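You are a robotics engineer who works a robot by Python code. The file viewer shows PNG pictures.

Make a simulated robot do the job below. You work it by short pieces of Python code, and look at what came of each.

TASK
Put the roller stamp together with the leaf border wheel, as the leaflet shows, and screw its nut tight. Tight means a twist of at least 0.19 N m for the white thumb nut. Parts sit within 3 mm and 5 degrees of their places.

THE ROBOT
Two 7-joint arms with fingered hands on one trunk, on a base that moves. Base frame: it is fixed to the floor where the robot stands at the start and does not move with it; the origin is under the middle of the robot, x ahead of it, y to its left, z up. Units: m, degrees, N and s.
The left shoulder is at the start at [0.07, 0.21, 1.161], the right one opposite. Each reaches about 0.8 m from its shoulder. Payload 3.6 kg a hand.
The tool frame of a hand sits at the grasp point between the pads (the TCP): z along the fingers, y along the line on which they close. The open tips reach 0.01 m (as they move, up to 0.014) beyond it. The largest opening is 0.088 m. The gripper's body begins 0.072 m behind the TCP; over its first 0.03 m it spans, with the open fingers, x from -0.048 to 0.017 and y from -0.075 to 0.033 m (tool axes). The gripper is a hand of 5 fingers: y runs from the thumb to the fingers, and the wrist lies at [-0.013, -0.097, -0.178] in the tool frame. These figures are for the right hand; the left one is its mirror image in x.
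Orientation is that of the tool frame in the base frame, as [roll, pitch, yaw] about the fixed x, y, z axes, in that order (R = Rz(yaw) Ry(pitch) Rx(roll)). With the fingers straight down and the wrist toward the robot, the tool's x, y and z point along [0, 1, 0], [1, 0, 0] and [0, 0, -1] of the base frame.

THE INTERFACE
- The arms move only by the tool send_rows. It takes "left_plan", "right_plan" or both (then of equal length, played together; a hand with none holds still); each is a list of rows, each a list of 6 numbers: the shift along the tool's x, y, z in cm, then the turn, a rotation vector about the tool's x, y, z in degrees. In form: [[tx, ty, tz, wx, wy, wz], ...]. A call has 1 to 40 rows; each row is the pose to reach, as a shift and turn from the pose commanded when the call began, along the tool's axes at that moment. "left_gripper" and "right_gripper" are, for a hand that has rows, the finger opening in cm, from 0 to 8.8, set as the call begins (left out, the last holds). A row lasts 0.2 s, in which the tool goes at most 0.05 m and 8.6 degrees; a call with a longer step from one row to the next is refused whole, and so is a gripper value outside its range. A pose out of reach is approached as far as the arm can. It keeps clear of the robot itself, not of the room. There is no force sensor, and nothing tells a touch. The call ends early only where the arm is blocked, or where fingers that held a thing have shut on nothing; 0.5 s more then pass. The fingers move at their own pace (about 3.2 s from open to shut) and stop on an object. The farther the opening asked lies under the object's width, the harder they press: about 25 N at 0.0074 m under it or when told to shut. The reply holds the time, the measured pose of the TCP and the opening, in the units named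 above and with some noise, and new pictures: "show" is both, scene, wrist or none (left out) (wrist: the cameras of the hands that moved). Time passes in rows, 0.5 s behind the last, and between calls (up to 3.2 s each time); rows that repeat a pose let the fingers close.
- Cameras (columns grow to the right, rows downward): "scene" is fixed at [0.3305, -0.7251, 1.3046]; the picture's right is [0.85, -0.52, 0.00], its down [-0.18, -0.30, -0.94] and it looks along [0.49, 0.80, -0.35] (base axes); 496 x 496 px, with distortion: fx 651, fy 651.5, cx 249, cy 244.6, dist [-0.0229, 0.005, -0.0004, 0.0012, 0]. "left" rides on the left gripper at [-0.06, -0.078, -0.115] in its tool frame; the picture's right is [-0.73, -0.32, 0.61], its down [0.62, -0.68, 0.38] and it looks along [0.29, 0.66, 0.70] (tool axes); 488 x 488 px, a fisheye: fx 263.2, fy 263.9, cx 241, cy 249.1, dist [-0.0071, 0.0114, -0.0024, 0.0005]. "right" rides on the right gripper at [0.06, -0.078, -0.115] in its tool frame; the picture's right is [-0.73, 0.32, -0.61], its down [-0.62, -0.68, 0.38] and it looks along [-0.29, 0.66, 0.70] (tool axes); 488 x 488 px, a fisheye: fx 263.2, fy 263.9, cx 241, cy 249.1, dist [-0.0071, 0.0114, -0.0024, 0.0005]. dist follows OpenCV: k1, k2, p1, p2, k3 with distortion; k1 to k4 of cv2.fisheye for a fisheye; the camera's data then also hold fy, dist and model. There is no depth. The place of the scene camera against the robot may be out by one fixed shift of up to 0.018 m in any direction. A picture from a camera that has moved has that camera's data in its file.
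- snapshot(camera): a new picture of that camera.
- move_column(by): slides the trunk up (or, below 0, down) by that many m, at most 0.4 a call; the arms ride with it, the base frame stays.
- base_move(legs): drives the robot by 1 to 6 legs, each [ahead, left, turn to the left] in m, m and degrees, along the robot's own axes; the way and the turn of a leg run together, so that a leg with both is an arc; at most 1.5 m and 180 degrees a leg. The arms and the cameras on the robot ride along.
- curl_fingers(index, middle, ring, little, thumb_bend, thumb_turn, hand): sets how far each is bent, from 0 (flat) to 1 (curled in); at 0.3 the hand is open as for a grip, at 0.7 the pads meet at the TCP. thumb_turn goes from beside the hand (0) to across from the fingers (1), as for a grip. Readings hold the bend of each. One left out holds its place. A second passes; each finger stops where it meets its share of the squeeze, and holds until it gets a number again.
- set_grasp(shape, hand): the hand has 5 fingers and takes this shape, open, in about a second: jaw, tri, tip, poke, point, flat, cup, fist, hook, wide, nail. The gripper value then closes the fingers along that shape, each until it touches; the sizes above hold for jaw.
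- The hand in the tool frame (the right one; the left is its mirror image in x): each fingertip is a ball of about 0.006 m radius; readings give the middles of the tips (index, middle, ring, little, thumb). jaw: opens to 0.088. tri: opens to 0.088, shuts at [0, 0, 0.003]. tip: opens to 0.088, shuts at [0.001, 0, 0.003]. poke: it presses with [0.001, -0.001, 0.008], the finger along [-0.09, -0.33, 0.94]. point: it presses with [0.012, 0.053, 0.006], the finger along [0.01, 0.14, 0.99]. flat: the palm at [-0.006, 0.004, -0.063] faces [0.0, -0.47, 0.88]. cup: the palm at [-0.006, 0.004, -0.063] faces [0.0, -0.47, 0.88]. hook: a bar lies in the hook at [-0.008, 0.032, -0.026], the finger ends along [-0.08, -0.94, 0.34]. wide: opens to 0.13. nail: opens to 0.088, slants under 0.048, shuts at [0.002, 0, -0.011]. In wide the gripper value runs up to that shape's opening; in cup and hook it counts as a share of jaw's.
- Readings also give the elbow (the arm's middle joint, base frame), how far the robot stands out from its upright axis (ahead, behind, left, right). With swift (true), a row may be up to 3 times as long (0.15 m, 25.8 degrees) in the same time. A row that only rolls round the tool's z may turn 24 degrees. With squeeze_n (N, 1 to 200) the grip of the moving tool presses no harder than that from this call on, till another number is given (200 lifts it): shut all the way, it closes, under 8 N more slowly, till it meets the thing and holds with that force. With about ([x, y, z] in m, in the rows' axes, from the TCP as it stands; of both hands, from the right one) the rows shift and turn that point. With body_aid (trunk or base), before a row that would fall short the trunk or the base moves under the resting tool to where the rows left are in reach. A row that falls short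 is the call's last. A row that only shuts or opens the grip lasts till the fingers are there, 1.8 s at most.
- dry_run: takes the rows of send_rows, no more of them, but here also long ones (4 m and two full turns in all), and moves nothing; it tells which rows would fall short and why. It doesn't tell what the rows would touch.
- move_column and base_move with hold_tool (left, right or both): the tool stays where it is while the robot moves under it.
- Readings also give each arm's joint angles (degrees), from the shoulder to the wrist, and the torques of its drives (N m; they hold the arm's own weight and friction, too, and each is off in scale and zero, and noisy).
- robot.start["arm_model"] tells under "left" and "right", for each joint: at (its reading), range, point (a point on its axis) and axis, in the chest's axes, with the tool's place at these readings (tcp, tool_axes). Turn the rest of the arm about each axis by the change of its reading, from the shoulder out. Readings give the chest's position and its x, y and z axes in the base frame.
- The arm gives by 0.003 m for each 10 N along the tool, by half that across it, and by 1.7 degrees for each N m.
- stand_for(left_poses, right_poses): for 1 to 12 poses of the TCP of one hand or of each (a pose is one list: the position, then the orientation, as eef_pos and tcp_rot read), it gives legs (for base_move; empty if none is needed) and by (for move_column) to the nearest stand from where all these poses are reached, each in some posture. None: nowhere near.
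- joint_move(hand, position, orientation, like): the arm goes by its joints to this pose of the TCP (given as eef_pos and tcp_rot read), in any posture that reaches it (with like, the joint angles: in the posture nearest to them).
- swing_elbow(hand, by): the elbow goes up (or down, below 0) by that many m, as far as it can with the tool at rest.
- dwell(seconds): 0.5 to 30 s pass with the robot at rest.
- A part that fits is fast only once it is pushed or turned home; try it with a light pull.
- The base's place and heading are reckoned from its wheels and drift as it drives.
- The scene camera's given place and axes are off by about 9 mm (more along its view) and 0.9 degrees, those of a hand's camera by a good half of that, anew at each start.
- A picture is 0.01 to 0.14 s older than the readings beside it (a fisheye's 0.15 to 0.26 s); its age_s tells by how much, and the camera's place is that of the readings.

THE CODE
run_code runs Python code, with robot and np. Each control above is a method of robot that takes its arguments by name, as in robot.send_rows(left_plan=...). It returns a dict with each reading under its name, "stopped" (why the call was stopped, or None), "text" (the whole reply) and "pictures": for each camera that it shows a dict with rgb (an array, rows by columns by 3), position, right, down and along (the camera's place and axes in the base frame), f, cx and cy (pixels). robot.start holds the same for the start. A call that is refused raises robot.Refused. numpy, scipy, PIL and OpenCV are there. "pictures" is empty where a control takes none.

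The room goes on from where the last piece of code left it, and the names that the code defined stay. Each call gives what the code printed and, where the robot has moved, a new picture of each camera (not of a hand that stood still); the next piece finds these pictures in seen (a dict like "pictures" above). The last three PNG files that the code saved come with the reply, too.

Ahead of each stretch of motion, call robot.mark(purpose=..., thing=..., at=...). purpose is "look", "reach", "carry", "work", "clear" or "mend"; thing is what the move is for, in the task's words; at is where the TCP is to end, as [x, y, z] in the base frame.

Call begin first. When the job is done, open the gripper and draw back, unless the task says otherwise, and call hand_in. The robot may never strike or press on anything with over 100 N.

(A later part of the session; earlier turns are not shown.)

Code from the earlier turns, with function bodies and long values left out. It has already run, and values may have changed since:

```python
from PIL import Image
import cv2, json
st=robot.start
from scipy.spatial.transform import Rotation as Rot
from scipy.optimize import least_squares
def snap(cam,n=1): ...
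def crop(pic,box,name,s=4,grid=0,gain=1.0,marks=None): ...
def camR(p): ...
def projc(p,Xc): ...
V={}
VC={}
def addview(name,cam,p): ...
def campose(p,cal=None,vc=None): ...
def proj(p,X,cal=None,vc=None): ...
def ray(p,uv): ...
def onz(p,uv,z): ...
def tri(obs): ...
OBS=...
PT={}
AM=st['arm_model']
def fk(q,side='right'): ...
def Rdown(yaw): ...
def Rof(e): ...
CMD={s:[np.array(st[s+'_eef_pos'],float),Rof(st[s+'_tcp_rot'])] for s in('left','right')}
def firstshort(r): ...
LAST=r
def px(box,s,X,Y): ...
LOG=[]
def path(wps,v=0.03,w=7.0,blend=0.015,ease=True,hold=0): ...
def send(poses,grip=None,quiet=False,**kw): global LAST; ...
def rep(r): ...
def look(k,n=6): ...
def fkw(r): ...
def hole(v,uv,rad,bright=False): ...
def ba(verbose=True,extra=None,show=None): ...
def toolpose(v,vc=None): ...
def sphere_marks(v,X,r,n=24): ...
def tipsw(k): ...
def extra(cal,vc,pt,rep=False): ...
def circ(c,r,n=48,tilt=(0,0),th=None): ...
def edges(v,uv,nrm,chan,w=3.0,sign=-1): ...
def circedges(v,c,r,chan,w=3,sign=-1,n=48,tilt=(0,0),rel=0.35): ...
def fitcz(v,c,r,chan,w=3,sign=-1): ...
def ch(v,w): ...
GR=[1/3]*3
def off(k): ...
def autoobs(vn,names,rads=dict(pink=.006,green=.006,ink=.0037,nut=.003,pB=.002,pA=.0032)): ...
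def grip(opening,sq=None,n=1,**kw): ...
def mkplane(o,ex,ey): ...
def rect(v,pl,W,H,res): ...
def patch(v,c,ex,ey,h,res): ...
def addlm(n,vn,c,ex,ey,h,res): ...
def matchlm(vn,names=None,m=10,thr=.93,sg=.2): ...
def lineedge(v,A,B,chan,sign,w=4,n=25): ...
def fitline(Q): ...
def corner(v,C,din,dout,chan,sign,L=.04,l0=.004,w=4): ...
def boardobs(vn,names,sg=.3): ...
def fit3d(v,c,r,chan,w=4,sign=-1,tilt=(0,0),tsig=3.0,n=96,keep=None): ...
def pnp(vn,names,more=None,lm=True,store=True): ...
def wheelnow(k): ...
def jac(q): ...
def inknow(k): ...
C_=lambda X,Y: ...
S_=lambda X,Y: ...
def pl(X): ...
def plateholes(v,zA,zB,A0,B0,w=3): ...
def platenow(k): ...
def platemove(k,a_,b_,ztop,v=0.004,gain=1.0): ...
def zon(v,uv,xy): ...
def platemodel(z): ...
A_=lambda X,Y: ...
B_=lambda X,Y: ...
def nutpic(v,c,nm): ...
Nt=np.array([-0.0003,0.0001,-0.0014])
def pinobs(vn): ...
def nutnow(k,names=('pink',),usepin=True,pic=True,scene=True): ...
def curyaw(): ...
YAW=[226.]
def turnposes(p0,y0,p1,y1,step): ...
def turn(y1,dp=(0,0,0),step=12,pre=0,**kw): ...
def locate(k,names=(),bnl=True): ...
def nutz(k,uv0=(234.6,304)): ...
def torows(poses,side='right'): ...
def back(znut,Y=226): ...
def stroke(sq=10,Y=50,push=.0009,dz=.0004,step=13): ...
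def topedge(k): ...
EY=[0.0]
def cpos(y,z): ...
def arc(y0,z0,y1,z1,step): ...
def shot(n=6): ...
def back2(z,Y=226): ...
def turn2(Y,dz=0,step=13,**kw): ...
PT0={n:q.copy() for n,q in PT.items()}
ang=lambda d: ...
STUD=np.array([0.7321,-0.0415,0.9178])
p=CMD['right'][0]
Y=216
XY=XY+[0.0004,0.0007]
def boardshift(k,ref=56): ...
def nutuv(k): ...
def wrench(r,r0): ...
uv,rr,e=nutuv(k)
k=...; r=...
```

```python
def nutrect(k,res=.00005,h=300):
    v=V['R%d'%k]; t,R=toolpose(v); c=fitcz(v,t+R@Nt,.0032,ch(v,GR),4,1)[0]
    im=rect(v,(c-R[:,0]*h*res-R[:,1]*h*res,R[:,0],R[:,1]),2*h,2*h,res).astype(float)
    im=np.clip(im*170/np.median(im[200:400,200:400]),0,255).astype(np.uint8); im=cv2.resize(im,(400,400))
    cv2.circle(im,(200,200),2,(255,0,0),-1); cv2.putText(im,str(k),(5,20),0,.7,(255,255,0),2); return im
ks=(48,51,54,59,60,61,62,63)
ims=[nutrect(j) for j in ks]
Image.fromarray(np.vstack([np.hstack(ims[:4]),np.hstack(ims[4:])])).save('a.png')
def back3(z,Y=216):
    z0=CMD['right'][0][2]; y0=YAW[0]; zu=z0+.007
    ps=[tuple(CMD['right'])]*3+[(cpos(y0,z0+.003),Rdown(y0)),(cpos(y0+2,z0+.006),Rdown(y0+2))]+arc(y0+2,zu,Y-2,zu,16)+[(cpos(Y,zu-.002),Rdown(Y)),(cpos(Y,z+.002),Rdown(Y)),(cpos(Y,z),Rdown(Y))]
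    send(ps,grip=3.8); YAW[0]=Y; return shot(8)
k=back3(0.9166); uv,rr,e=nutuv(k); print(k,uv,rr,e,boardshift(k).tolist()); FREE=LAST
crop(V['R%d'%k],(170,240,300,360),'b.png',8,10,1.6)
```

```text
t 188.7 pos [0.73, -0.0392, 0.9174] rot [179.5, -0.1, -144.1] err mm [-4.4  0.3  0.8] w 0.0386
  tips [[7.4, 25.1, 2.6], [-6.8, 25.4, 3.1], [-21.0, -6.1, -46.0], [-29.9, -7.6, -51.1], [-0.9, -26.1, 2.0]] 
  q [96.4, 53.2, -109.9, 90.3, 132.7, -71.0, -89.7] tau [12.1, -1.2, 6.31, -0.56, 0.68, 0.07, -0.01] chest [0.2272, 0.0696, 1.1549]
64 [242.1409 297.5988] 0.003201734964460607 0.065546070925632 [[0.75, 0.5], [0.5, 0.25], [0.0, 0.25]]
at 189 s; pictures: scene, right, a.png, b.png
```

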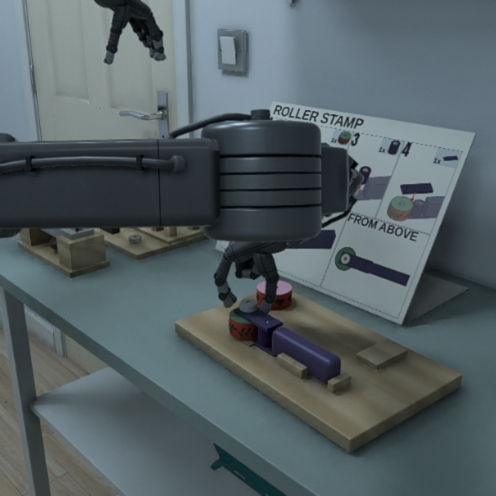

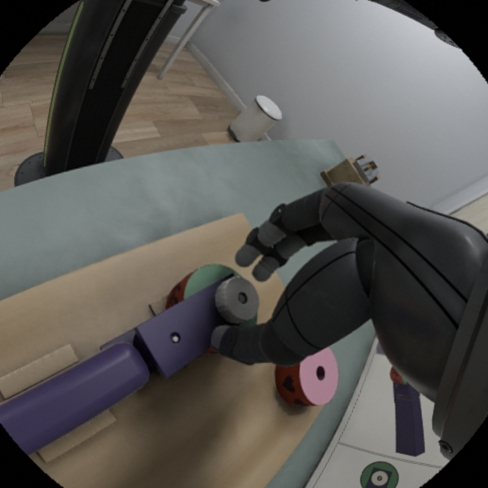

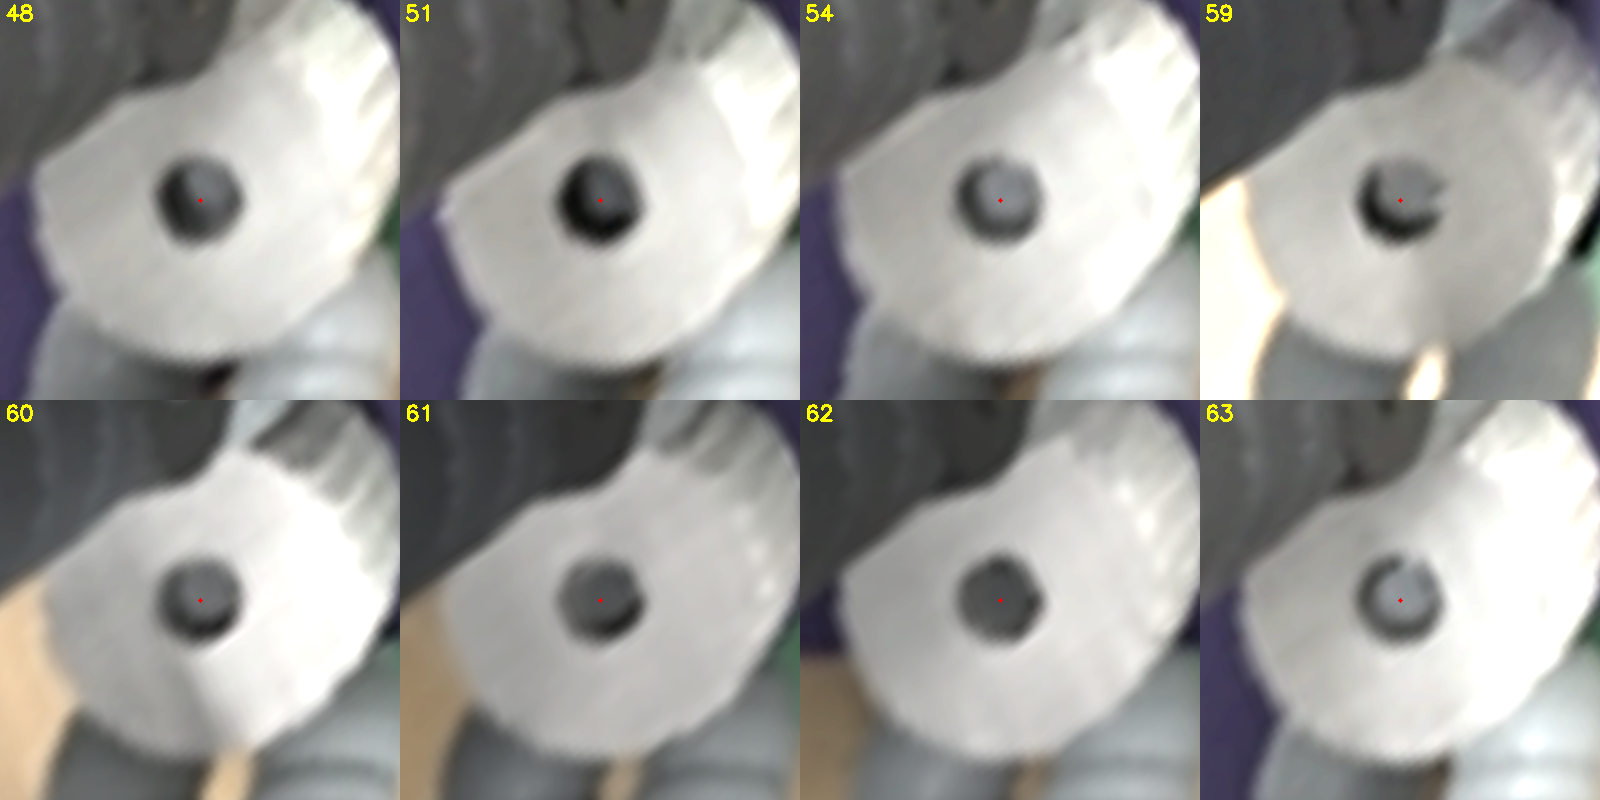

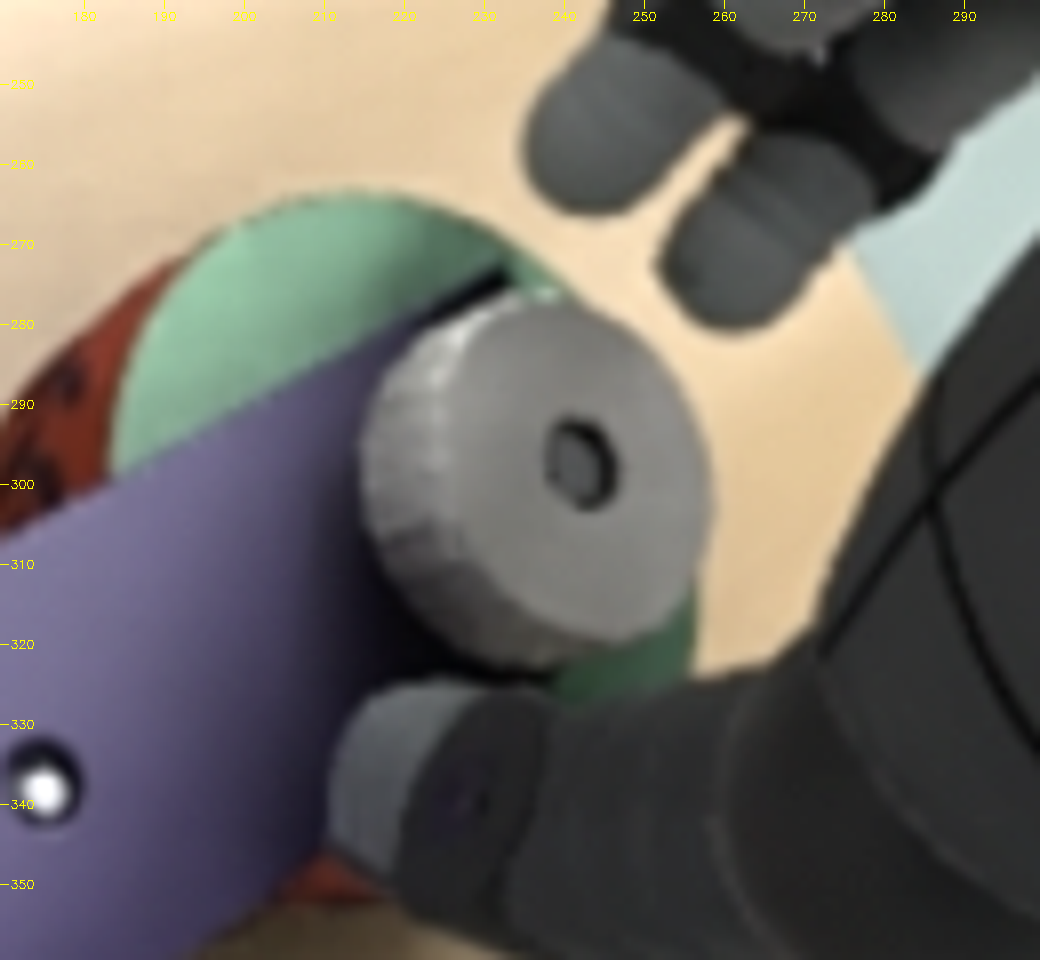

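```python
def handoff(k,zn=0.9181):
    s=V['S%d'%k]; v=V['R%d'%k]; VC[v['name']]=np.zeros(6)
    pnp('R%d'%k,['pink'],store=False); t,R=toolpose(v)
    c=fitcz(v,np.r_[t[:2],zn],.0032,ch(v,GR),4,1)[0]; w=fitcz(v,np.r_[STUD[:2],.8997],.0263,ch(v,[-1,1,0]),4)
    print('tcp',t,'nut',c,'wheel',w,'nut in tool',R.T@(c-t)*1e3); return c-t
handoff(58,.9186); handoff(59,.9186); d=handoff(64)
crop(V['S64'],(215,275,290,335),'b.png',13,5,2.2)
```

```text
R58 2 marks; large res {} vc [ 0.8 -0.2  0.3  0.5  0.1  0.1]
tcp [ 0.7332 -0.0403  0.918 ] nut [ 0.733  -0.0408  0.9186] wheel (array([ 0.7339, -0.0403,  0.8997]), np.float64(0.026950121443928055), np.float64(0.12854148401411983)) nut in tool [ 0.4458 -0.331  -0.5861]
R59 2 marks; large res {} vc [ 0.5  0.1  0.6  0.6 -0.2  0.2]
tcp [ 0.7332 -0.0406  0.917 ] nut [ 0.7326 -0.0401  0.9186] wheel (array([ 0.7326, -0.0401,  0.8997]), np.float64(0.026268386787185006), np.float64(0.1893138180728178)) nut in tool [ 0.1599  0.6932 -1.564 ]
R64 2 marks; large res {} vc [ 2.4  1.1  0.7  0.4 -0.2  0.4]
tcp [ 0.7322 -0.0397  0.9177] nut [ 0.7325 -0.0406  0.9181] wheel (array([ 0.7331, -0.0404,  0.8997]), np.float64(0.026972609804541883), np.float64(0.13665739238970764)) nut in tool [ 0.2794 -0.9817 -0.4169]
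at 189 s; pictures: b.png
```

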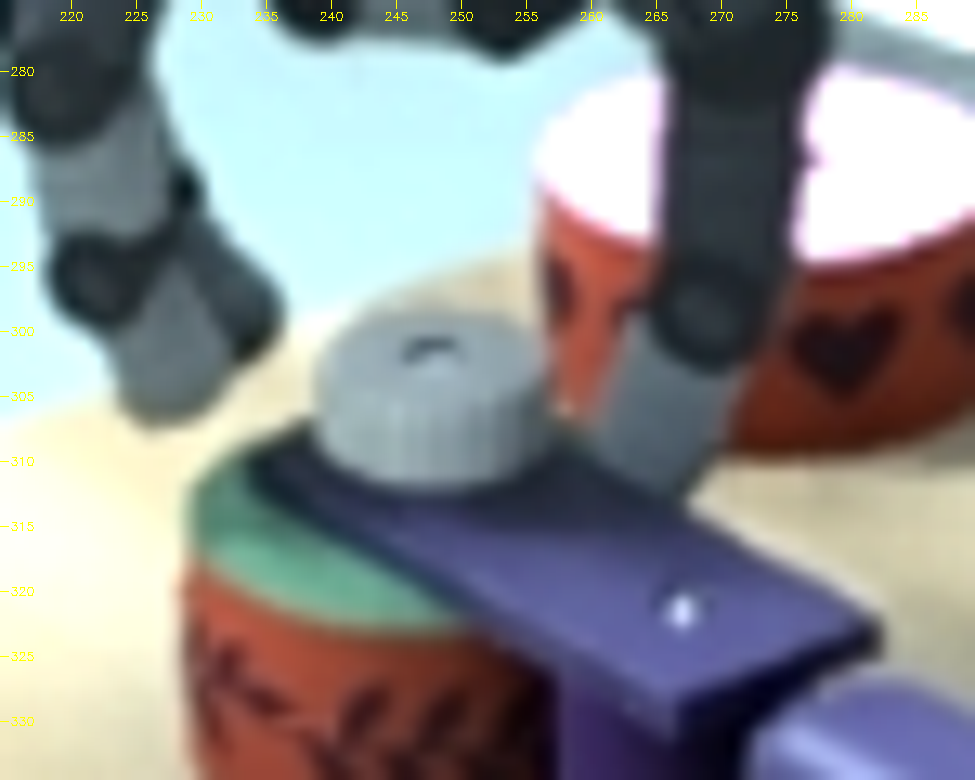

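```python
XY=XY-[0.0001,0.0005]; EY[0]=0.0003
r=send([(cpos(216,.9163),Rdown(216))],quiet=True)
r=grip(0,12); k=shot(6); print(k,nutuv(k)); B0=boardshift(k)
if 0.014<r['right_width']<0.022:
  for Yn in (180,144,108,72):
    r=turn2(Yn,.0001,step=9); k=shot(6); bs=boardshift(k)-B0; print(k,nutuv(k),bs.tolist())
    if r['stopped'] or abs(r['right_joint torques'][6])>.10 or np.abs(bs).max()>=1 or not 0.014<r['right_width']<0.022: break
crop(V['R%d'%k],(170,240,300,360),'a.png',8,10,1.3)
crop(V['S%d'%k],(215,275,290,335),'b.png',13,5,2.2)
```

```text
t 191.0 pos [0.7296, -0.0417, 0.9161] rot [179.5, -0.1, -144.1] err mm [-4.8 -1.5 -0.2] w 0.0187
  tips [[6.7, 12.8, 3.2], [-7.8, 14.1, 2.8], [-20.3, -6.1, -51.5], [-29.6, -7.5, -56.0], [-0.9, -18.3, 2.3]] 
  q [96.3, 53.3, -109.9, 90.4, 132.6, -70.9, -89.7] tau [12.86, -0.1, 6.32, -0.27, 0.66, -0.06, 0.0] chest [0.2273, 0.0697, 1.1549]
65 (array([243.7978, 297.7525]), np.float64(0.0033158823345344124), np.float64(0.06244405333385148))
t 192.6 pos [0.7314, -0.0412, 0.9173] rot [179.7, -0.1, -179.5] err mm [-3.2 -1.1  1.1] w 0.0161
  tips [[8.3, 11.4, 3.4], [-8.1, 14.3, 3.9], [-21.5, -3.6, -55.1], [-30.8, -3.7, -59.4], [-5.9, -16.4, 1.5]] 
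  q [101.3, 63.2, -115.5, 105.1, 121.2, -47.0, -53.2] tau [11.55, -0.34, 6.31, -0.62, 0.18, 0.59, 0.1] chest [0.2279, 0.0697, 1.1561]
66 (array([247.6185, 299.1593]), np.float64(0.003220697886399267), np.float64(0.05751401832457129)) [[0.0, -0.25], [0.0, 0.0], [0.0, 0.0]]
t 194.3 pos [0.7309, -0.04, 0.9182] rot [179.7, 0.1, 144.1] err mm [-3.9  0.2  2.1] w 0.0083
  tips [[6.9, 6.0, 2.5], [-8.1, 4.3, 1.9], [-21.5, -3.6, -55.1], [-30.8, -3.7, -59.4], [2.9, -2.4, -0.3]] 
  q [108.0, 67.6, -122.7, 120.0, 78.5, -36.1, 14.5] tau [9.5, -0.7, 5.84, -0.54, -0.49, -0.07, -0.03] chest [0.2264, 0.0688, 1.1565]
67 (array([243.004, 295.917]), np.float64(0.004397123902340351), np.float64(0.2711692629022997)) [[13.0, 5.25], [11.75, 3.75], [7.25, 3.5]]
at 194 s; pictures: scene, right, a.png, b.png
```

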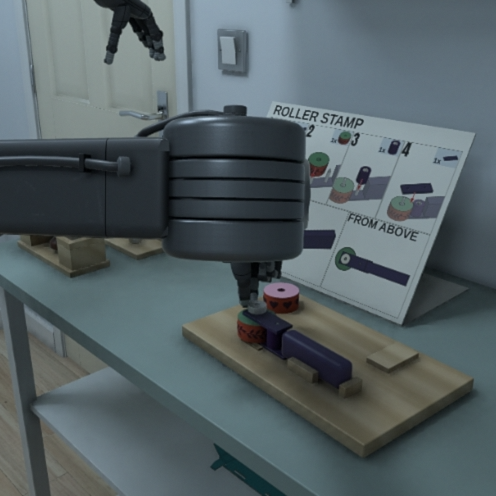

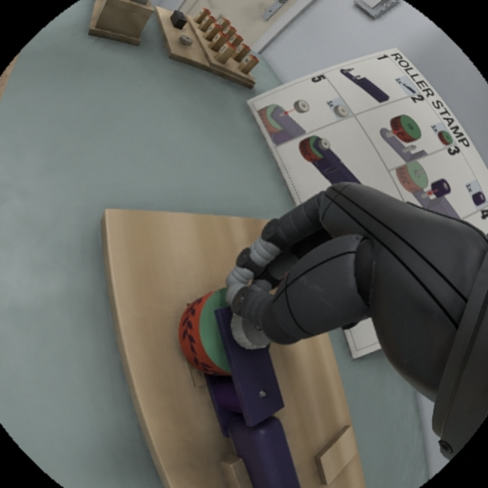

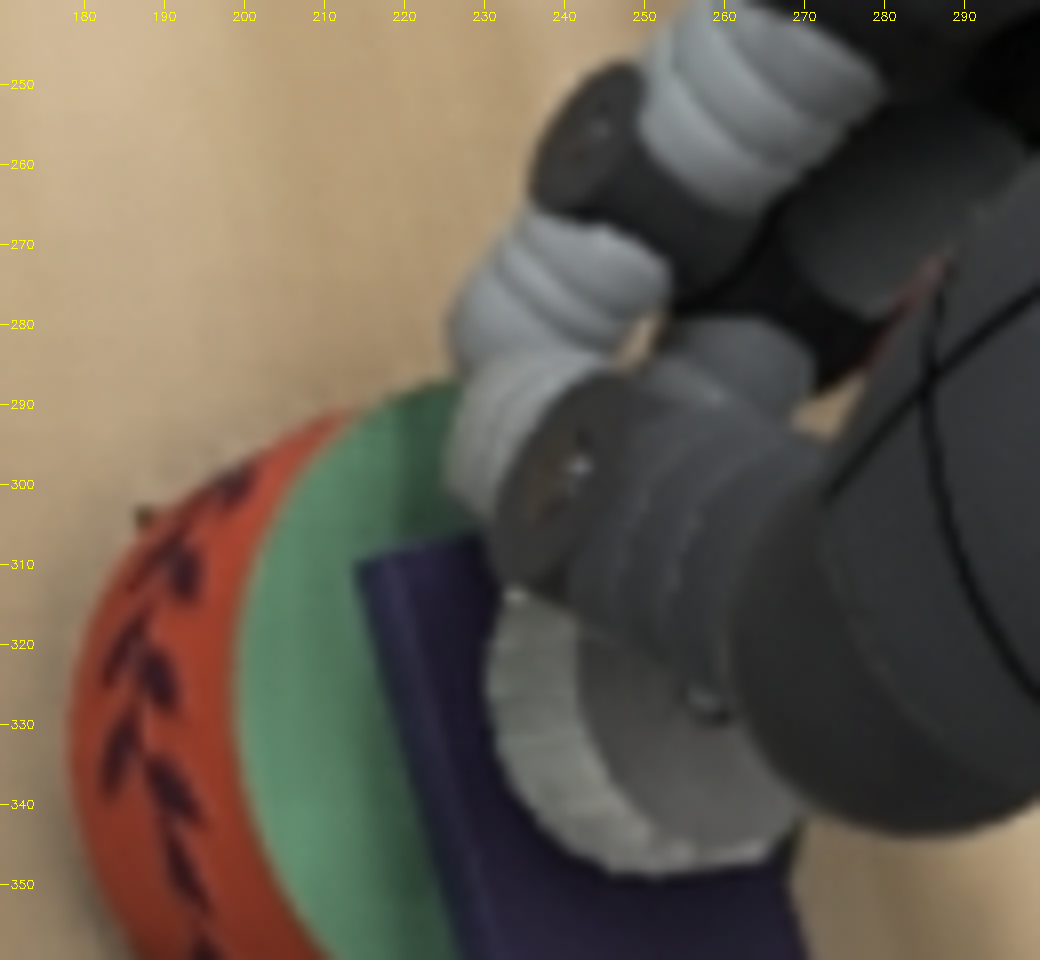

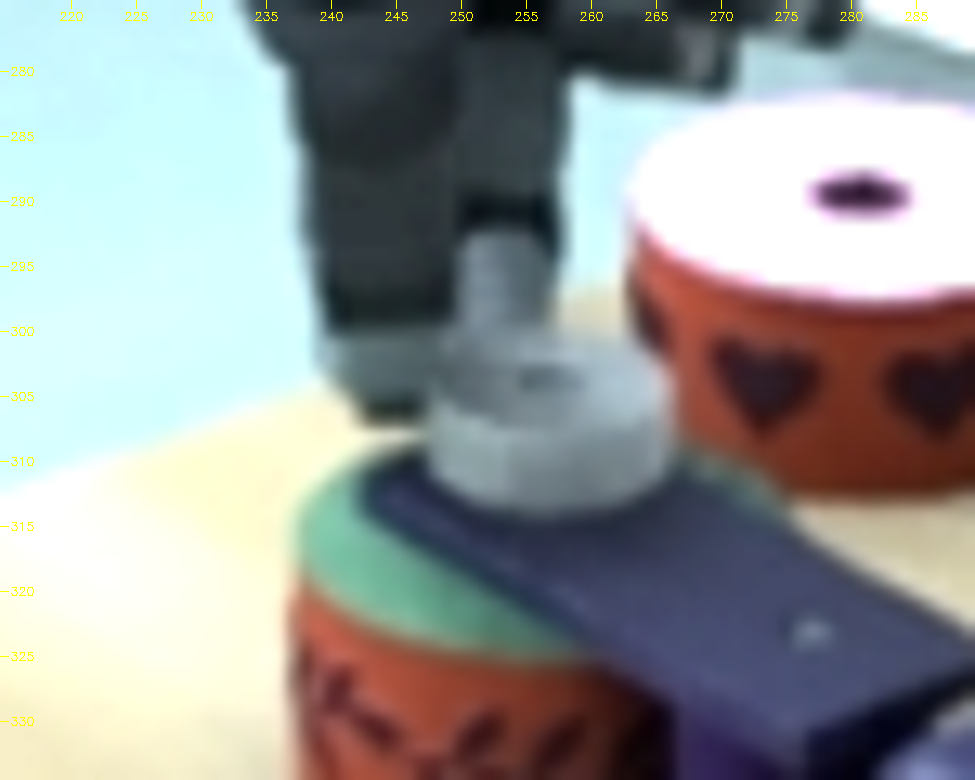

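```python
k=shot(10); s=V['S%d'%k]; v=V['R%d'%k]; print(k)
def boardstate(k):
    s=V['S%d'%k]; bs=boardshift(k); b=(165,270); o={}
    for n,q,sh in(('bNR',(738,679),bs[0]),('bFR',(1186,423),bs[1]),('bNL',(42,207),bs[2])):
        X=onz(s,np.array(px(b,4,*q))+sh,PT0[n][2]); X0=onz(V['S0'],OBS['S0'][n][:2],PT0[n][2]); o[n]=X-X0
    c=(o['bNL']+o['bFR'])/2
    print('board centre moved',(c*1e3).round(1),'corners',{n:(q[:2]*1e3).round(1).tolist() for n,q in o.items()},'turn',round(ang(PT0['bNR']+o['bNR']-PT0['bNL']-o['bNL'])-ang(PT0['bNR']-PT0['bNL']),2))
    return o
o=boardstate(k)
for n in o: PT[n]=PT0[n]+o[n]
PT['pink']=onz(s,hole(s,(281,289.5),6),PT0['pink'][2]); print('pink',(PT['pink']-PT0['pink'])*1e3)
STUD=onz(s,(257,304.2),.9178); print(STUD)
# gravity model
def frames(q,side='right'):
    m=AM[side]; R=np.eye(3); t=np.zeros(3); out=[]
    for i in range(7):
        a=np.array(m['axis'][i]); a/=np.linalg.norm(a); p=np.array(m['point'][i])
        aw=R@a; pw=R@p+t
        Ri=Rot.from_rotvec(a*np.radians(q[i]-m['at'][i])).as_matrix(); t=t+R@(p-Ri@p); R=R@Ri
        out.append((aw,pw,R.copy()))
    return out
def regress(q):
    Fm=frames(q); Yy=np.zeros((7,28)); g=np.array([0,0,9.81])
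    for j in range(7):
        for l in range(j,7):
            Yy[j,4*l]=Fm[j][0]@np.cross(Fm[l][1]-Fm[j][1],g)
            for c in range(3): Yy[j,4*l+1+c]=Fm[j][0]@np.cross(Fm[l][2][:,c],g)*0.1
    return Yy
RD=[st]+[l[2] for l in LOG]
free=[r for r in RD if (r['time']<66 and r['time'] not in(8.0,20.7,34.9,52.8,13.7,28.5,44.7,60.2)) or (r['right_width']>.03 and r['time']>66 and r['time']!=167.8)]
Ys=np.array([regress(r['right_joint angles']) for r in free]); Ts=np.array([r['right_joint torques'] for r in free]); print(len(free))
sg=np.array([.4,.4,.2,.2,.1,.1,.02])
def gf(x): return np.r_[(((Ys@x[:28])*(1+x[28:35])+x[35:42]-Ts)/sg).ravel(),x[:28]/3,x[28:35]/.08,x[35:]/np.array([1,1,.6,.6,.3,.3,.05])]
sol=least_squares(gf,np.zeros(42),loss='soft_l1'); GX=sol.x
res=(Ys@GX[:28])*(1+GX[28:35])+GX[35:42]-Ts; SG=res.std(0)*1.1; print(SG,GX[28:])
def wr(r,pr=(8,8,8,.1,.1,1.)):
    q=r['right_joint angles']; d=(np.array(r['right_joint torques'])-GX[35:42])/(1+GX[28:35])-regress(q)@GX[:28]
    J=jac(q); Rt=fk(q)[1]; Jt=np.vstack([Rt.T@J[:3],Rt.T@J[3:]])
    A=np.vstack([Jt.T/SG[:,None],np.diag(1/np.array(pr))]); x=np.linalg.lstsq(A,np.r_[d/SG,np.zeros(6)],rcond=None)[0]
    return x,np.sqrt(np.diag(np.linalg.inv(A.T@A)))
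for r in RD:
    if r['time']>64 or r['time']==8.0: x,e=wr(r); print(r['time'],r['right_tcp_rot'][2],r['right_width'],x[:3].round(1),x[3:].round(2),'+-',e[5].round(2),'thumb x',r['right_fingertips'][4][0])
ims=[]
for j in (65,66,67):
    crop(V['R%d'%j],(190,245,290,355),'t.png',6,10,1.4); ims.append(np.array(Image.open('t.png')))
Image.fromarray(np.hstack(ims)).save('a.png')
```

```text
68
board centre moved [25.9 -9.   0. ] corners {'bNR': [12.8, -4.0], 'bFR': [15.5, -17.7], 'bNL': [36.3, -0.4]} turn -4.03
pink [ 31.8384 -10.345    0.    ]
[ 0.7398 -0.0529  0.9178]
39
[0.4407 0.4676 0.1872 0.2363 0.0912 0.0922 0.0223] [-0.0537  0.0252 -0.0348 -0.0178  0.0531  0.0204  0.0103  0.0687 -0.197   0.002   0.0478 -0.0604 -0.2482  0.0009]
8.0 102.1 0.0733 [ 1.7 -8.6 24.5] [0.11 0.08 0.15] +- 0.06 thumb x -0.0005
64.1 -130.2 0.0171 [ 0.2 -0.2 -0.2] [-0.04 -0.01 -0.03] +- 0.06 thumb x -0.0017
65.1 -134.0 0.0171 [ 0.2  0.2 -0.3] [ 0.   -0.05  0.06] +- 0.06 thumb x -0.0017
66.3 -134.0 0.0168 [ 0.3 -0.2  3. ] [ 0.05 -0.05  0.  ] +- 0.06 thumb x -0.0003
69.1 139.9 0.0173 [-0.9 -2.2 -0.6] [ 0.   -0.09  0.12] +- 0.07 thumb x -0.0003
72.1 45.9 0.0172 [ 0.3 -1.  -0.4] [ 0.04 -0.07  0.05] +- 0.06 thumb x -0.0003
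77.1 -133.9 0.0366 [-0.  -0.1 -0.4] [ 0.03  0.02 -0.04] +- 0.06 thumb x -0.0006
77.9 -134.0 0.0366 [-0.4  0.   0.6] [-0.01  0.    0.01] +- 0.06 thumb x -0.0006
80.6 -134.0 0.0172 [-0.7  2.3 -2.6] [-0.02 -0.08  0.07] +- 0.06 thumb x 0.0002
85.2 50.1 0.0176 [-0.6 -0.9 -2.1] [ 0.02 -0.06  0.06] +- 0.06 thumb x 0.0002
90.3 -134.1 0.0346 [-0.  -0.1 -0.3] [-0.03 -0.07  0.02] +- 0.06 thumb x -0.0004
92.1 -133.9 0.0158 [ 0.6  1.1 -0.2] [-0.   -0.01  0.  ] +- 0.06 thumb x -0.0015
96.5 50.2 0.0164 [ 0.4 -1.1 -1.3] [ 0.03 -0.07  0.06] +- 0.06 thumb x -0.0005
101.5 -134.0 0.0365 [ 0.2 -0.4 -0.6] [-0.01  0.01 -0.04] +- 0.06 thumb x -0.0001
103.3 -134.0 0.0168 [-0.7 -0.1 -0.3] [-0.05 -0.   -0.01] +- 0.06 thumb x -0.0014
107.6 52.1 0.0172 [ 2.4 -3.3  2.5] [ 0.1  -0.04  0.03] +- 0.06 thumb x -0.0003
112.4 -134.1 0.037 [-0.1 -0.1 -0.4] [-0.04  0.01 -0.04] +- 0.06 thumb x 0.0006
114.2 -134.1 0.0184 [ 1.   0.7 -0.7] [ 0.   -0.02  0.  ] +- 0.06 thumb x -0.0004
118.4 52.2 0.0188 [ 2.6 -2.2  1.4] [ 0.04 -0.03  0.01] +- 0.06 thumb x -0.0004
123.2 -133.9 0.0372 [ 0.4 -0.5  0.2] [-0.03  0.   -0.03] +- 0.06 thumb x -0.0006
125.0 -133.9 0.0193 [ 0.3  0.8 -0.2] [-0.02 -0.02  0.01] +- 0.06 thumb x -0.0002
129.2 54.0 0.0192 [ 1.4 -1.2 -0.7] [ 0.02 -0.03  0.02] +- 0.06 thumb x 0.0009
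133.9 -134.1 0.036 [ 0.1 -0.3 -0.4] [ 0.01  0.02 -0.01] +- 0.06 thumb x -0.0005
135.5 -134.1 0.0187 [ 0.2  0.6 -1.3] [-0.01 -0.03  0.03] +- 0.06 thumb x 0.0005
139.8 54.3 0.0174 [ 2.1 -2.  -0.4] [ 0.06 -0.04 -0.01] +- 0.06 thumb x 0.0005
144.6 -134.2 0.0358 [ 0.1 -0.2 -0. ] [-0.01  0.01 -0.04] +- 0.06 thumb x 0.0002
146.5 -134.4 0.0187 [-0.4  0.5 -0.1] [-0.04 -0.06  0.06] +- 0.06 thumb x -0.0001
149.6 140.3 0.017 [-0.5 -1.5  0.4] [-0.05  0.    0.01] +- 0.07 thumb x -0.0001
152.1 55.8 0.0179 [-0.1 -3.   2. ] [-0.02  0.01  0.04] +- 0.06 thumb x 0.0003
156.8 -133.7 0.0357 [ 0.2 -0.5 -0.2] [-0.01  0.02 -0.03] +- 0.06 thumb x -0.0001
158.4 -133.8 0.0182 [ 0.4  0.5 -0.7] [-0.03 -0.05  0.03] +- 0.06 thumb x -0.0002
161.0 139.9 0.0171 [ 0.4 -0.3 -1.7] [ 0.01 -0.06  0.06] +- 0.07 thumb x -0.0012
163.1 57.9 0.0179 [-1.7 -0.  -1.9] [ 0.05 -0.05  0.08] +- 0.06 thumb x -0.0012
167.8 -133.9 0.035 [ 0.1 -0.2 -0.2] [-0.01  0.01 -0.02] +- 0.06 thumb x -0.0051
169.9 -134.0 0.0 [0.2 0.3 0.4] [-0.04 -0.04  0.02] +- 0.06 thumb x 0.0011
171.0 -135.8 0.0 [ 0.7 -0.3 -1.9] [-0.03 -0.05  0.01] +- 0.06 thumb x 0.001
173.0 -143.8 0.0372 [-0.3  0.2 -0.2] [0.02 0.01 0.03] +- 0.06 thumb x 0.0003
174.2 -143.8 0.0372 [-0.6  0.2  0.4] [-0.03  0.   -0.01] +- 0.06 thumb x 0.0003
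176.0 -143.8 0.0189 [ 0.1  0.7 -0.8] [-0.   -0.03 -0.01] +- 0.06 thumb x 0.0017
177.9 175.9 0.0182 [ 1.2 -0.3 -1.3] [-0.06 -0.04  0.05] +- 0.06 thumb x -0.0005
179.7 136.2 0.0179 [ 0.5 -1.4 -1.6] [-0.01 -0.05  0.08] +- 0.06 thumb x 0.0003
181.5 96.2 0.0177 [-1.4 -1.4 -1.7] [-0.02 -0.03  0.13] +- 0.06 thumb x -0.0014
183.0 62.4 0.0174 [-5.5  1.1 -1.5] [ 0.07 -0.05  0.24] +- 0.06 thumb x -0.0016
188.7 -144.1 0.0386 [-0.4  0.   0.4] [-0.04  0.01  0.  ] +- 0.06 thumb x -0.0009
188.9 -144.1 0.0386 [ 0.9 -0.2 -0.6] [-0.   -0.05  0.02] +- 0.06 thumb x -0.0009
191.0 -144.1 0.0187 [ 0.7 -0.5 -0.7] [-0.03 -0.05  0.01] +- 0.06 thumb x -0.0009
192.6 -179.5 0.0161 [-0.5 -1.5 -0.2] [-0.05 -0.05  0.2 ] +- 0.06 thumb x -0.0059
194.3 144.1 0.0083 [-2.1 -4.9 -1.6] [-0.03 -0.08  0.15] +- 0.07 thumb x 0.0029
at 194 s; pictures: t.png, a.png
```

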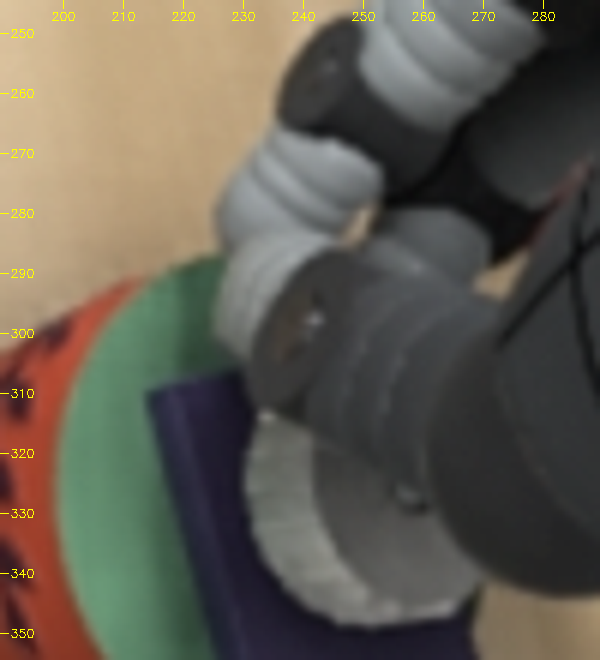

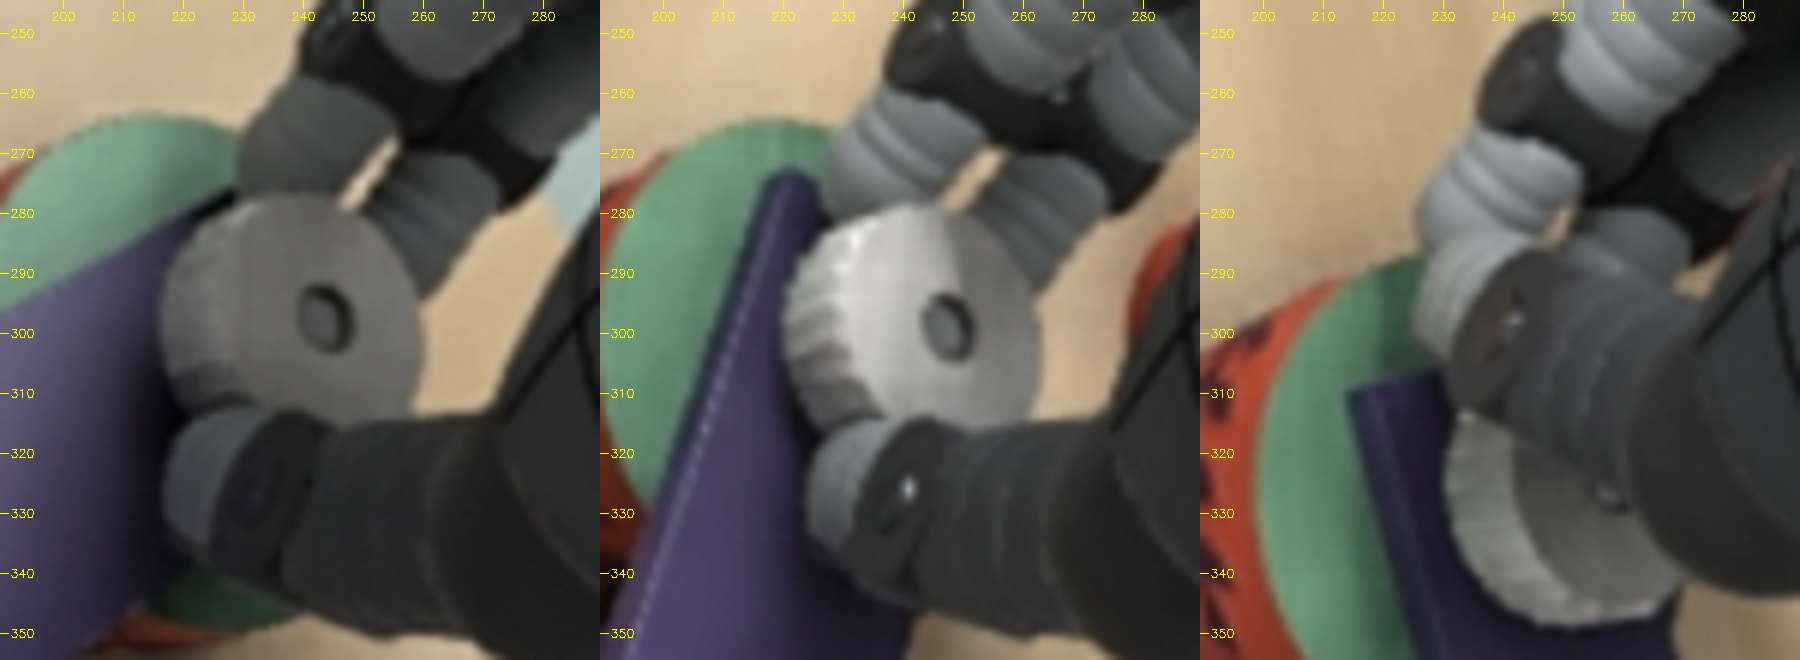

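```python
XY=STUD[:2]+[0.0028,0.0006]; EY[0]=0.0003
robot.mark(purpose="mend",thing="white thumb nut",at=[STUD[0],STUD[1],0.9152])
p=CMD['right'][0]; Rc=CMD['right'][1]; Y=116; away=Rc@np.array([.002,.003,0])
r=robot.dry_run(right_plan=torows([(p+away+[0,0,.016],Rc),(cpos(Y,.931),Rdown(Y))]+arc(Y,.9145,68,.9145,15))); print(r['text'][:120])
if firstshort(r) is None:
    send(path([(p+away+[0,0,.002],Rc),(p+away+[0,0,.017],Rc)],v=0.007,blend=0),quiet=True)
    send(path([(cpos(Y,.931),Rdown(Y))],v=0.004,w=5),grip=3.8); YAW[0]=Y
    k=shot(8); pnp('R%d'%k,['pink'],store=False); v=V['R%d'%k]; t,R=toolpose(v)
    c=fitcz(v,np.r_[STUD[:2],.9179],.0032,ch(v,GR),4,1); w=fitcz(v,np.r_[STUD[:2],.8997],.0263,ch(v,[-1,1,0]),5); print(k,off(k),c,w,(t-c[0])*1e3); boardstate(k)
    crop(v,(160,240,300,370),'a.png',8,10,1.3,list(proj(v,circ(c[0],.012))))
```

```text
every row is in reach
right fingertips at the last pose, as now bent (base frame): [[0.748, -0.049, 0.914], [0.741, -0.0
STOPPED stopped in row 4 (right hand): the held thing left the tool; the commanded pose is now the measured one time: 195.8
left_eef_pos: [0.7323, 0.322, 1.2089]
left_tcp_rot: [-179.9, -0.1, 102.1]
left_width: 0.0878
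left_shape: jaw
left_bend: [0.3, 0.3, 0.3, 0.3, 0.3, 0.97]
left_fingertips: [[-0.0053, 0.0488, 0.0019], [0.0087, 0.05, 0.0035], [0.0231, 0.0508, -0.0004], [0.0354, 0.0477, -0.016], [-0.0003, -0.0502, 0.0009]]
left_joint angles: [128.2, 38.1, -99.5, 94.3, 90.3, -81.2, 56.1]
left_joint torques: [11.48, -1.4, 4.84, -3.3, -0.19, -0.11, 0.16]
left_elbow: [0.4193, 0.494, 1.3103]
right_eef_pos: [0.731, -0.0377, 0.9341]
right_tcp_rot: [-179.7, 0.1, 144.0]
right_width: 0.0
right_shape: tri
right_bend: [0.7, 0.72, 1.0, 1.0, 0.72, 1.0]
right_fingertips: [[0.007, 0.0051, 0.0041], [-0.0077, -0.0009, 0.0016], [-0.0202, -0.0036, -0.0542], [-0.0304, -0.0052, -0.0587], [0.002, -0.0042, 0.0006]]
right_joint angles: [109.6, 67.4, -121.3, 120.2, 81.1, -38.8, 13.9]
right_joint torques: [9.54, -2.56, 6.22, 0.02, -0.06, 0.67, 0.01]
right_elbow: [0.5294, -0.3609, 1.1891]
right joints allow a turn about the tool's z of: [140.0, -110.0]
trunk travel left (down, up): [-0.691, 0.249]
robot x, y, heading: [0.2297, 0.07, 12.1]
stands out: [0.615, 0.267, 0.446, 0.557]
chest position: [0.2271, 0.0701, 1.1551]
chest axes: [[0.9777, 0.2099, -0.0027], [-0.2099, 0.9777, 0.0005], [0.0027, 0.0001, 1.0]]
stopped in row 4 (right hand): the held thing left the tool; the commanded pose is now the measured one
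t 197.9 pos [0.7393, -0.0541, 0.9331] rot [-179.8, 0.2, 116.1] err mm [-3.5 -1.9  2.1] w 0.0382
  tips [[7.5, 24.7, 3.7], [-6.7, 24.8, 3.1], [-21.0, -5.6, -46.7], [-30.5, -7.2, -51.6], [0.1, -25.5, 2.5]] 
  q [106.6, 67.8, -118.0, 126.2, 56.0, -52.2, 57.4] tau [8.76, -1.56, 6.26, 0.42, -0.5, 0.33, 0.02] chest [0.2271, 0.0702, 1.1551]
R69 15 marks; large res {'pink': [-0.1, -0.5]} vc [-0.9 -1.  -0.3  0.4 -0.8 -1.6]
69 (array([-0.0024, -0.0012,  0.002 ]), array([-0.426 ,  0.07  ,  0.3877])) (array([ 0.7381, -0.0566,  0.9179]), np.float64(0.003205751490791908), np.float64(0.046830972175819975)) (array([ 0.7381, -0.0566,  0.8997]), np.float64(0.02649440468439589), np.float64(0.05838379436974399)) [ 2.3625  3.2625 15.0817]
board centre moved [ 25.8 -10.1   0. ] corners {'bNR': [13.1, -5.6], 'bFR': [15.9, -18.6], 'bNL': [35.7, -1.7]} turn -3.88
at 198 s; pictures: scene, right, a.png
```

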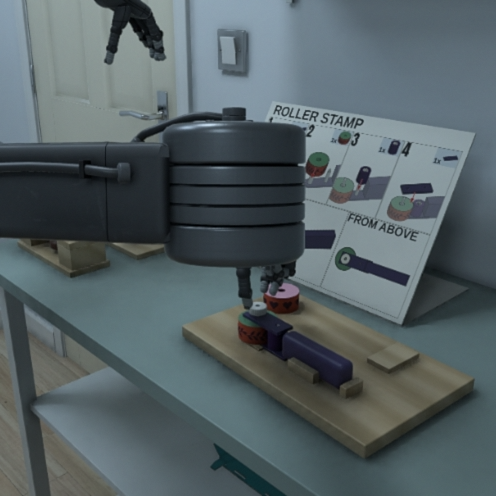

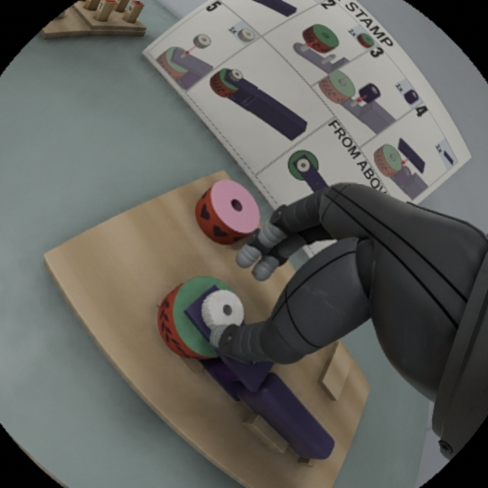

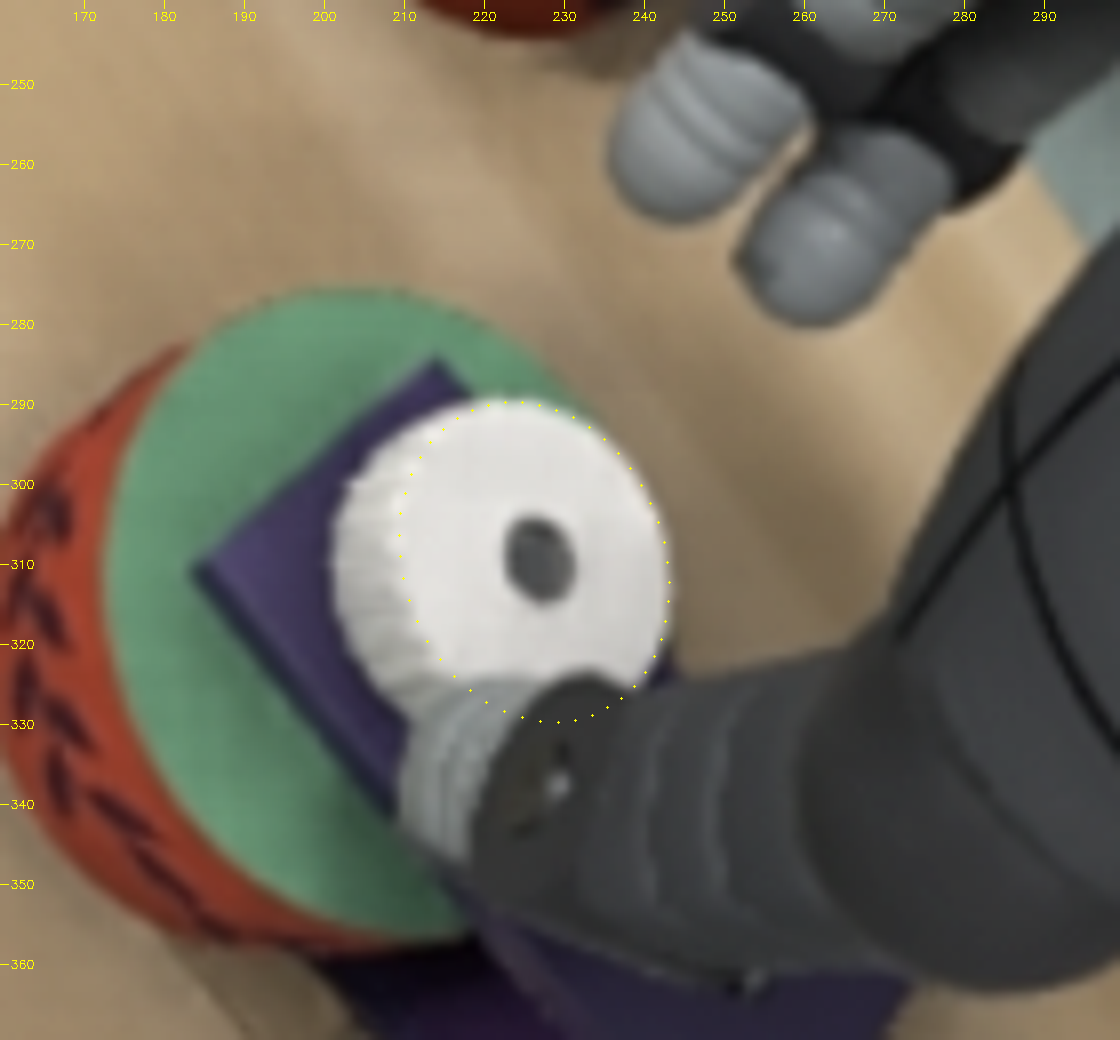

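```python
s=V['S%d'%k]; PT['pink']=onz(s,hole(s,(281,289.5),6),PT0['pink'][2]); pnp('R%d'%k,['pink'],store=False); t,R=toolpose(v)
c=fitcz(v,np.r_[STUD[:2],.9179],.0032,ch(v,GR),6,1)[0]; c=fitcz(v,c,.0032,ch(v,GR),3,1)[0]; STUD=c.copy(); print(c,t)
want=c+R@np.array([.001,.0003,0]); want[2]=0.9156
p=CMD['right'][0]+want-t; print(want-t)
assert np.linalg.norm(want-t+[.0025,.0022,.0174])<.002
robot.mark(purpose="work",thing="white thumb nut",at=want.tolist())
send(path([(p+[0,0,.011],Rdown(Y)),(p,Rdown(Y))],v=0.006,blend=0))
k=shot(8); pnp('R%d'%k,['pink'],store=False); v=V['R%d'%k]; t,R=toolpose(v); c=fitcz(v,STUD,.0032,ch(v,GR),4,1)[0]; print(k,c,t,R.T@(c-t)*1e3)
def avg(n=6):
    L=[LAST]+[robot.dwell(seconds=0.5) for i in range(n-1)]
    r=dict(L[-1])
    for key in('right_joint torques','right_joint angles','right_fingertips'): r[key]=np.mean([l[key] for l in L],0)
    r['sd']=np.std([l['right_joint torques'] for l in L],0,ddof=1); return r
F0=avg(6); print(F0['right_joint torques'],F0['sd'],wr(F0))
crop(v,(170,240,300,360),'a.png',8,10,1.1)
crop(V['S%d'%k],(222,277,297,337),'b.png',13,5,2.2)
```

```text
R69 15 marks; large res {'pink': [-7.1, 11.0]} vc [-1.1  0.5  0.6  1.6 -0.5 -1.7]
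[ 0.7393 -0.0513  0.9179] [ 0.7409 -0.054   0.9319]
[-0.0018  0.0037 -0.0163]
Traceback (most recent call last):
  File "code73", line 6, in <module>
    assert np.linalg.norm(want-t+[.0025,.0022,.0174])<.002
           ^^^^^^^^^^^^^^^^^^^^^^^^^^^^^^^^^^^^^^^^^^^^^^^
AssertionError
at 198 s; pictures: none, as the robot has not moved
```

```python
s=V['S68']; PT['pink']=onz(s,hole(s,(281,289.5),6),PT0['pink'][2])+[-0.0003,-0.0007,0]
VC['R69']=np.zeros(6); v=V['R69']; pnp('R69',['pink'],store=False); t,R=toolpose(v)
c=fitcz(v,[.7381,-.0566,.9179],.0032,ch(v,GR),3,1)[0]; STUD=c.copy(); print(c,t,fitcz(v,np.r_[STUD[:2],.8997],.0263,ch(v,[-1,1,0]),5))
want=c+R@np.array([.001,.0003,0]); want[2]=0.9156
p=CMD['right'][0]+want-t; print(want-t)
assert np.linalg.norm(want-t+[.0025,.0022,.0174])<.002
robot.mark(purpose="work",thing="white thumb nut",at=want.tolist())
send(path([(p+[0,0,.011],Rdown(Y)),(p,Rdown(Y))],v=0.006,blend=0))
k=shot(8); pnp('R%d'%k,['pink'],store=False); v=V['R%d'%k]; t,R=toolpose(v); c=fitcz(v,STUD,.0032,ch(v,GR),4,1)[0]; print(k,c,t,R.T@(c-t)*1e3)
def avg(n=6):
    L=[LAST]+[robot.dwell(seconds=0.5) for i in range(n-1)]
    r=dict(L[-1])
    for key in('right_joint torques','right_joint angles','right_fingertips'): r[key]=np.mean([l[key] for l in L],0)
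    r['sd']=np.std([l['right_joint torques'] for l in L],0,ddof=1); return r
F0=avg(6); print(F0['right_joint torques'],F0['sd'],wr(F0))
crop(v,(170,240,300,360),'a.png',8,10,1.1)
crop(V['S%d'%k],(222,277,297,337),'b.png',13,5,2.2)
```

```text
R69 15 marks; large res {} vc [-0.7 -0.4 -0.   0.8 -0.9 -1.7]
[ 0.7382 -0.057   0.9179] [ 0.7407 -0.0537  0.9327] (array([ 0.7382, -0.0569,  0.8997]), np.float64(0.026454735563518763), np.float64(0.0662577926256909))
[-0.0027 -0.0022 -0.0171]
t 199.3 pos [0.7376, -0.0564, 0.915] rot [-179.7, 0.2, 116.1] err mm [-2.5 -2.1  1.1] w 0.0382
  tips [[7.5, 24.7, 3.7], [-6.7, 24.8, 3.1], [-21.0, -5.6, -46.7], [-30.5, -7.2, -51.6], [0.1, -25.5, 2.5]] 
  q [103.9, 67.8, -118.6, 126.1, 52.3, -50.9, 59.3] tau [8.87, -2.28, 6.03, -0.01, -0.55, 0.47, 0.03] chest [0.2271, 0.0701, 1.1551]
R70 15 marks; large res {} vc [-0.1  0.3 -1.  -0.2 -0.  -0.2]
70 [ 0.7382 -0.057   0.9179] [ 0.738  -0.0558  0.9157] [-1.1718 -0.4088 -2.152 ]
[ 9.2167 -1.8433  6.06    0.325  -0.435   0.4067  0.0067] [0.2399 0.2461 0.058  0.1734 0.0589 0.0339 0.0186] (array([ 0.0516,  0.0046, -0.0203, -0.0205,  0.0177,  0.0037]), array([0.5559, 0.9027, 0.8122, 0.0944, 0.091 , 0.061 ]))
at 202 s; pictures: scene, right, a.png, b.png
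```

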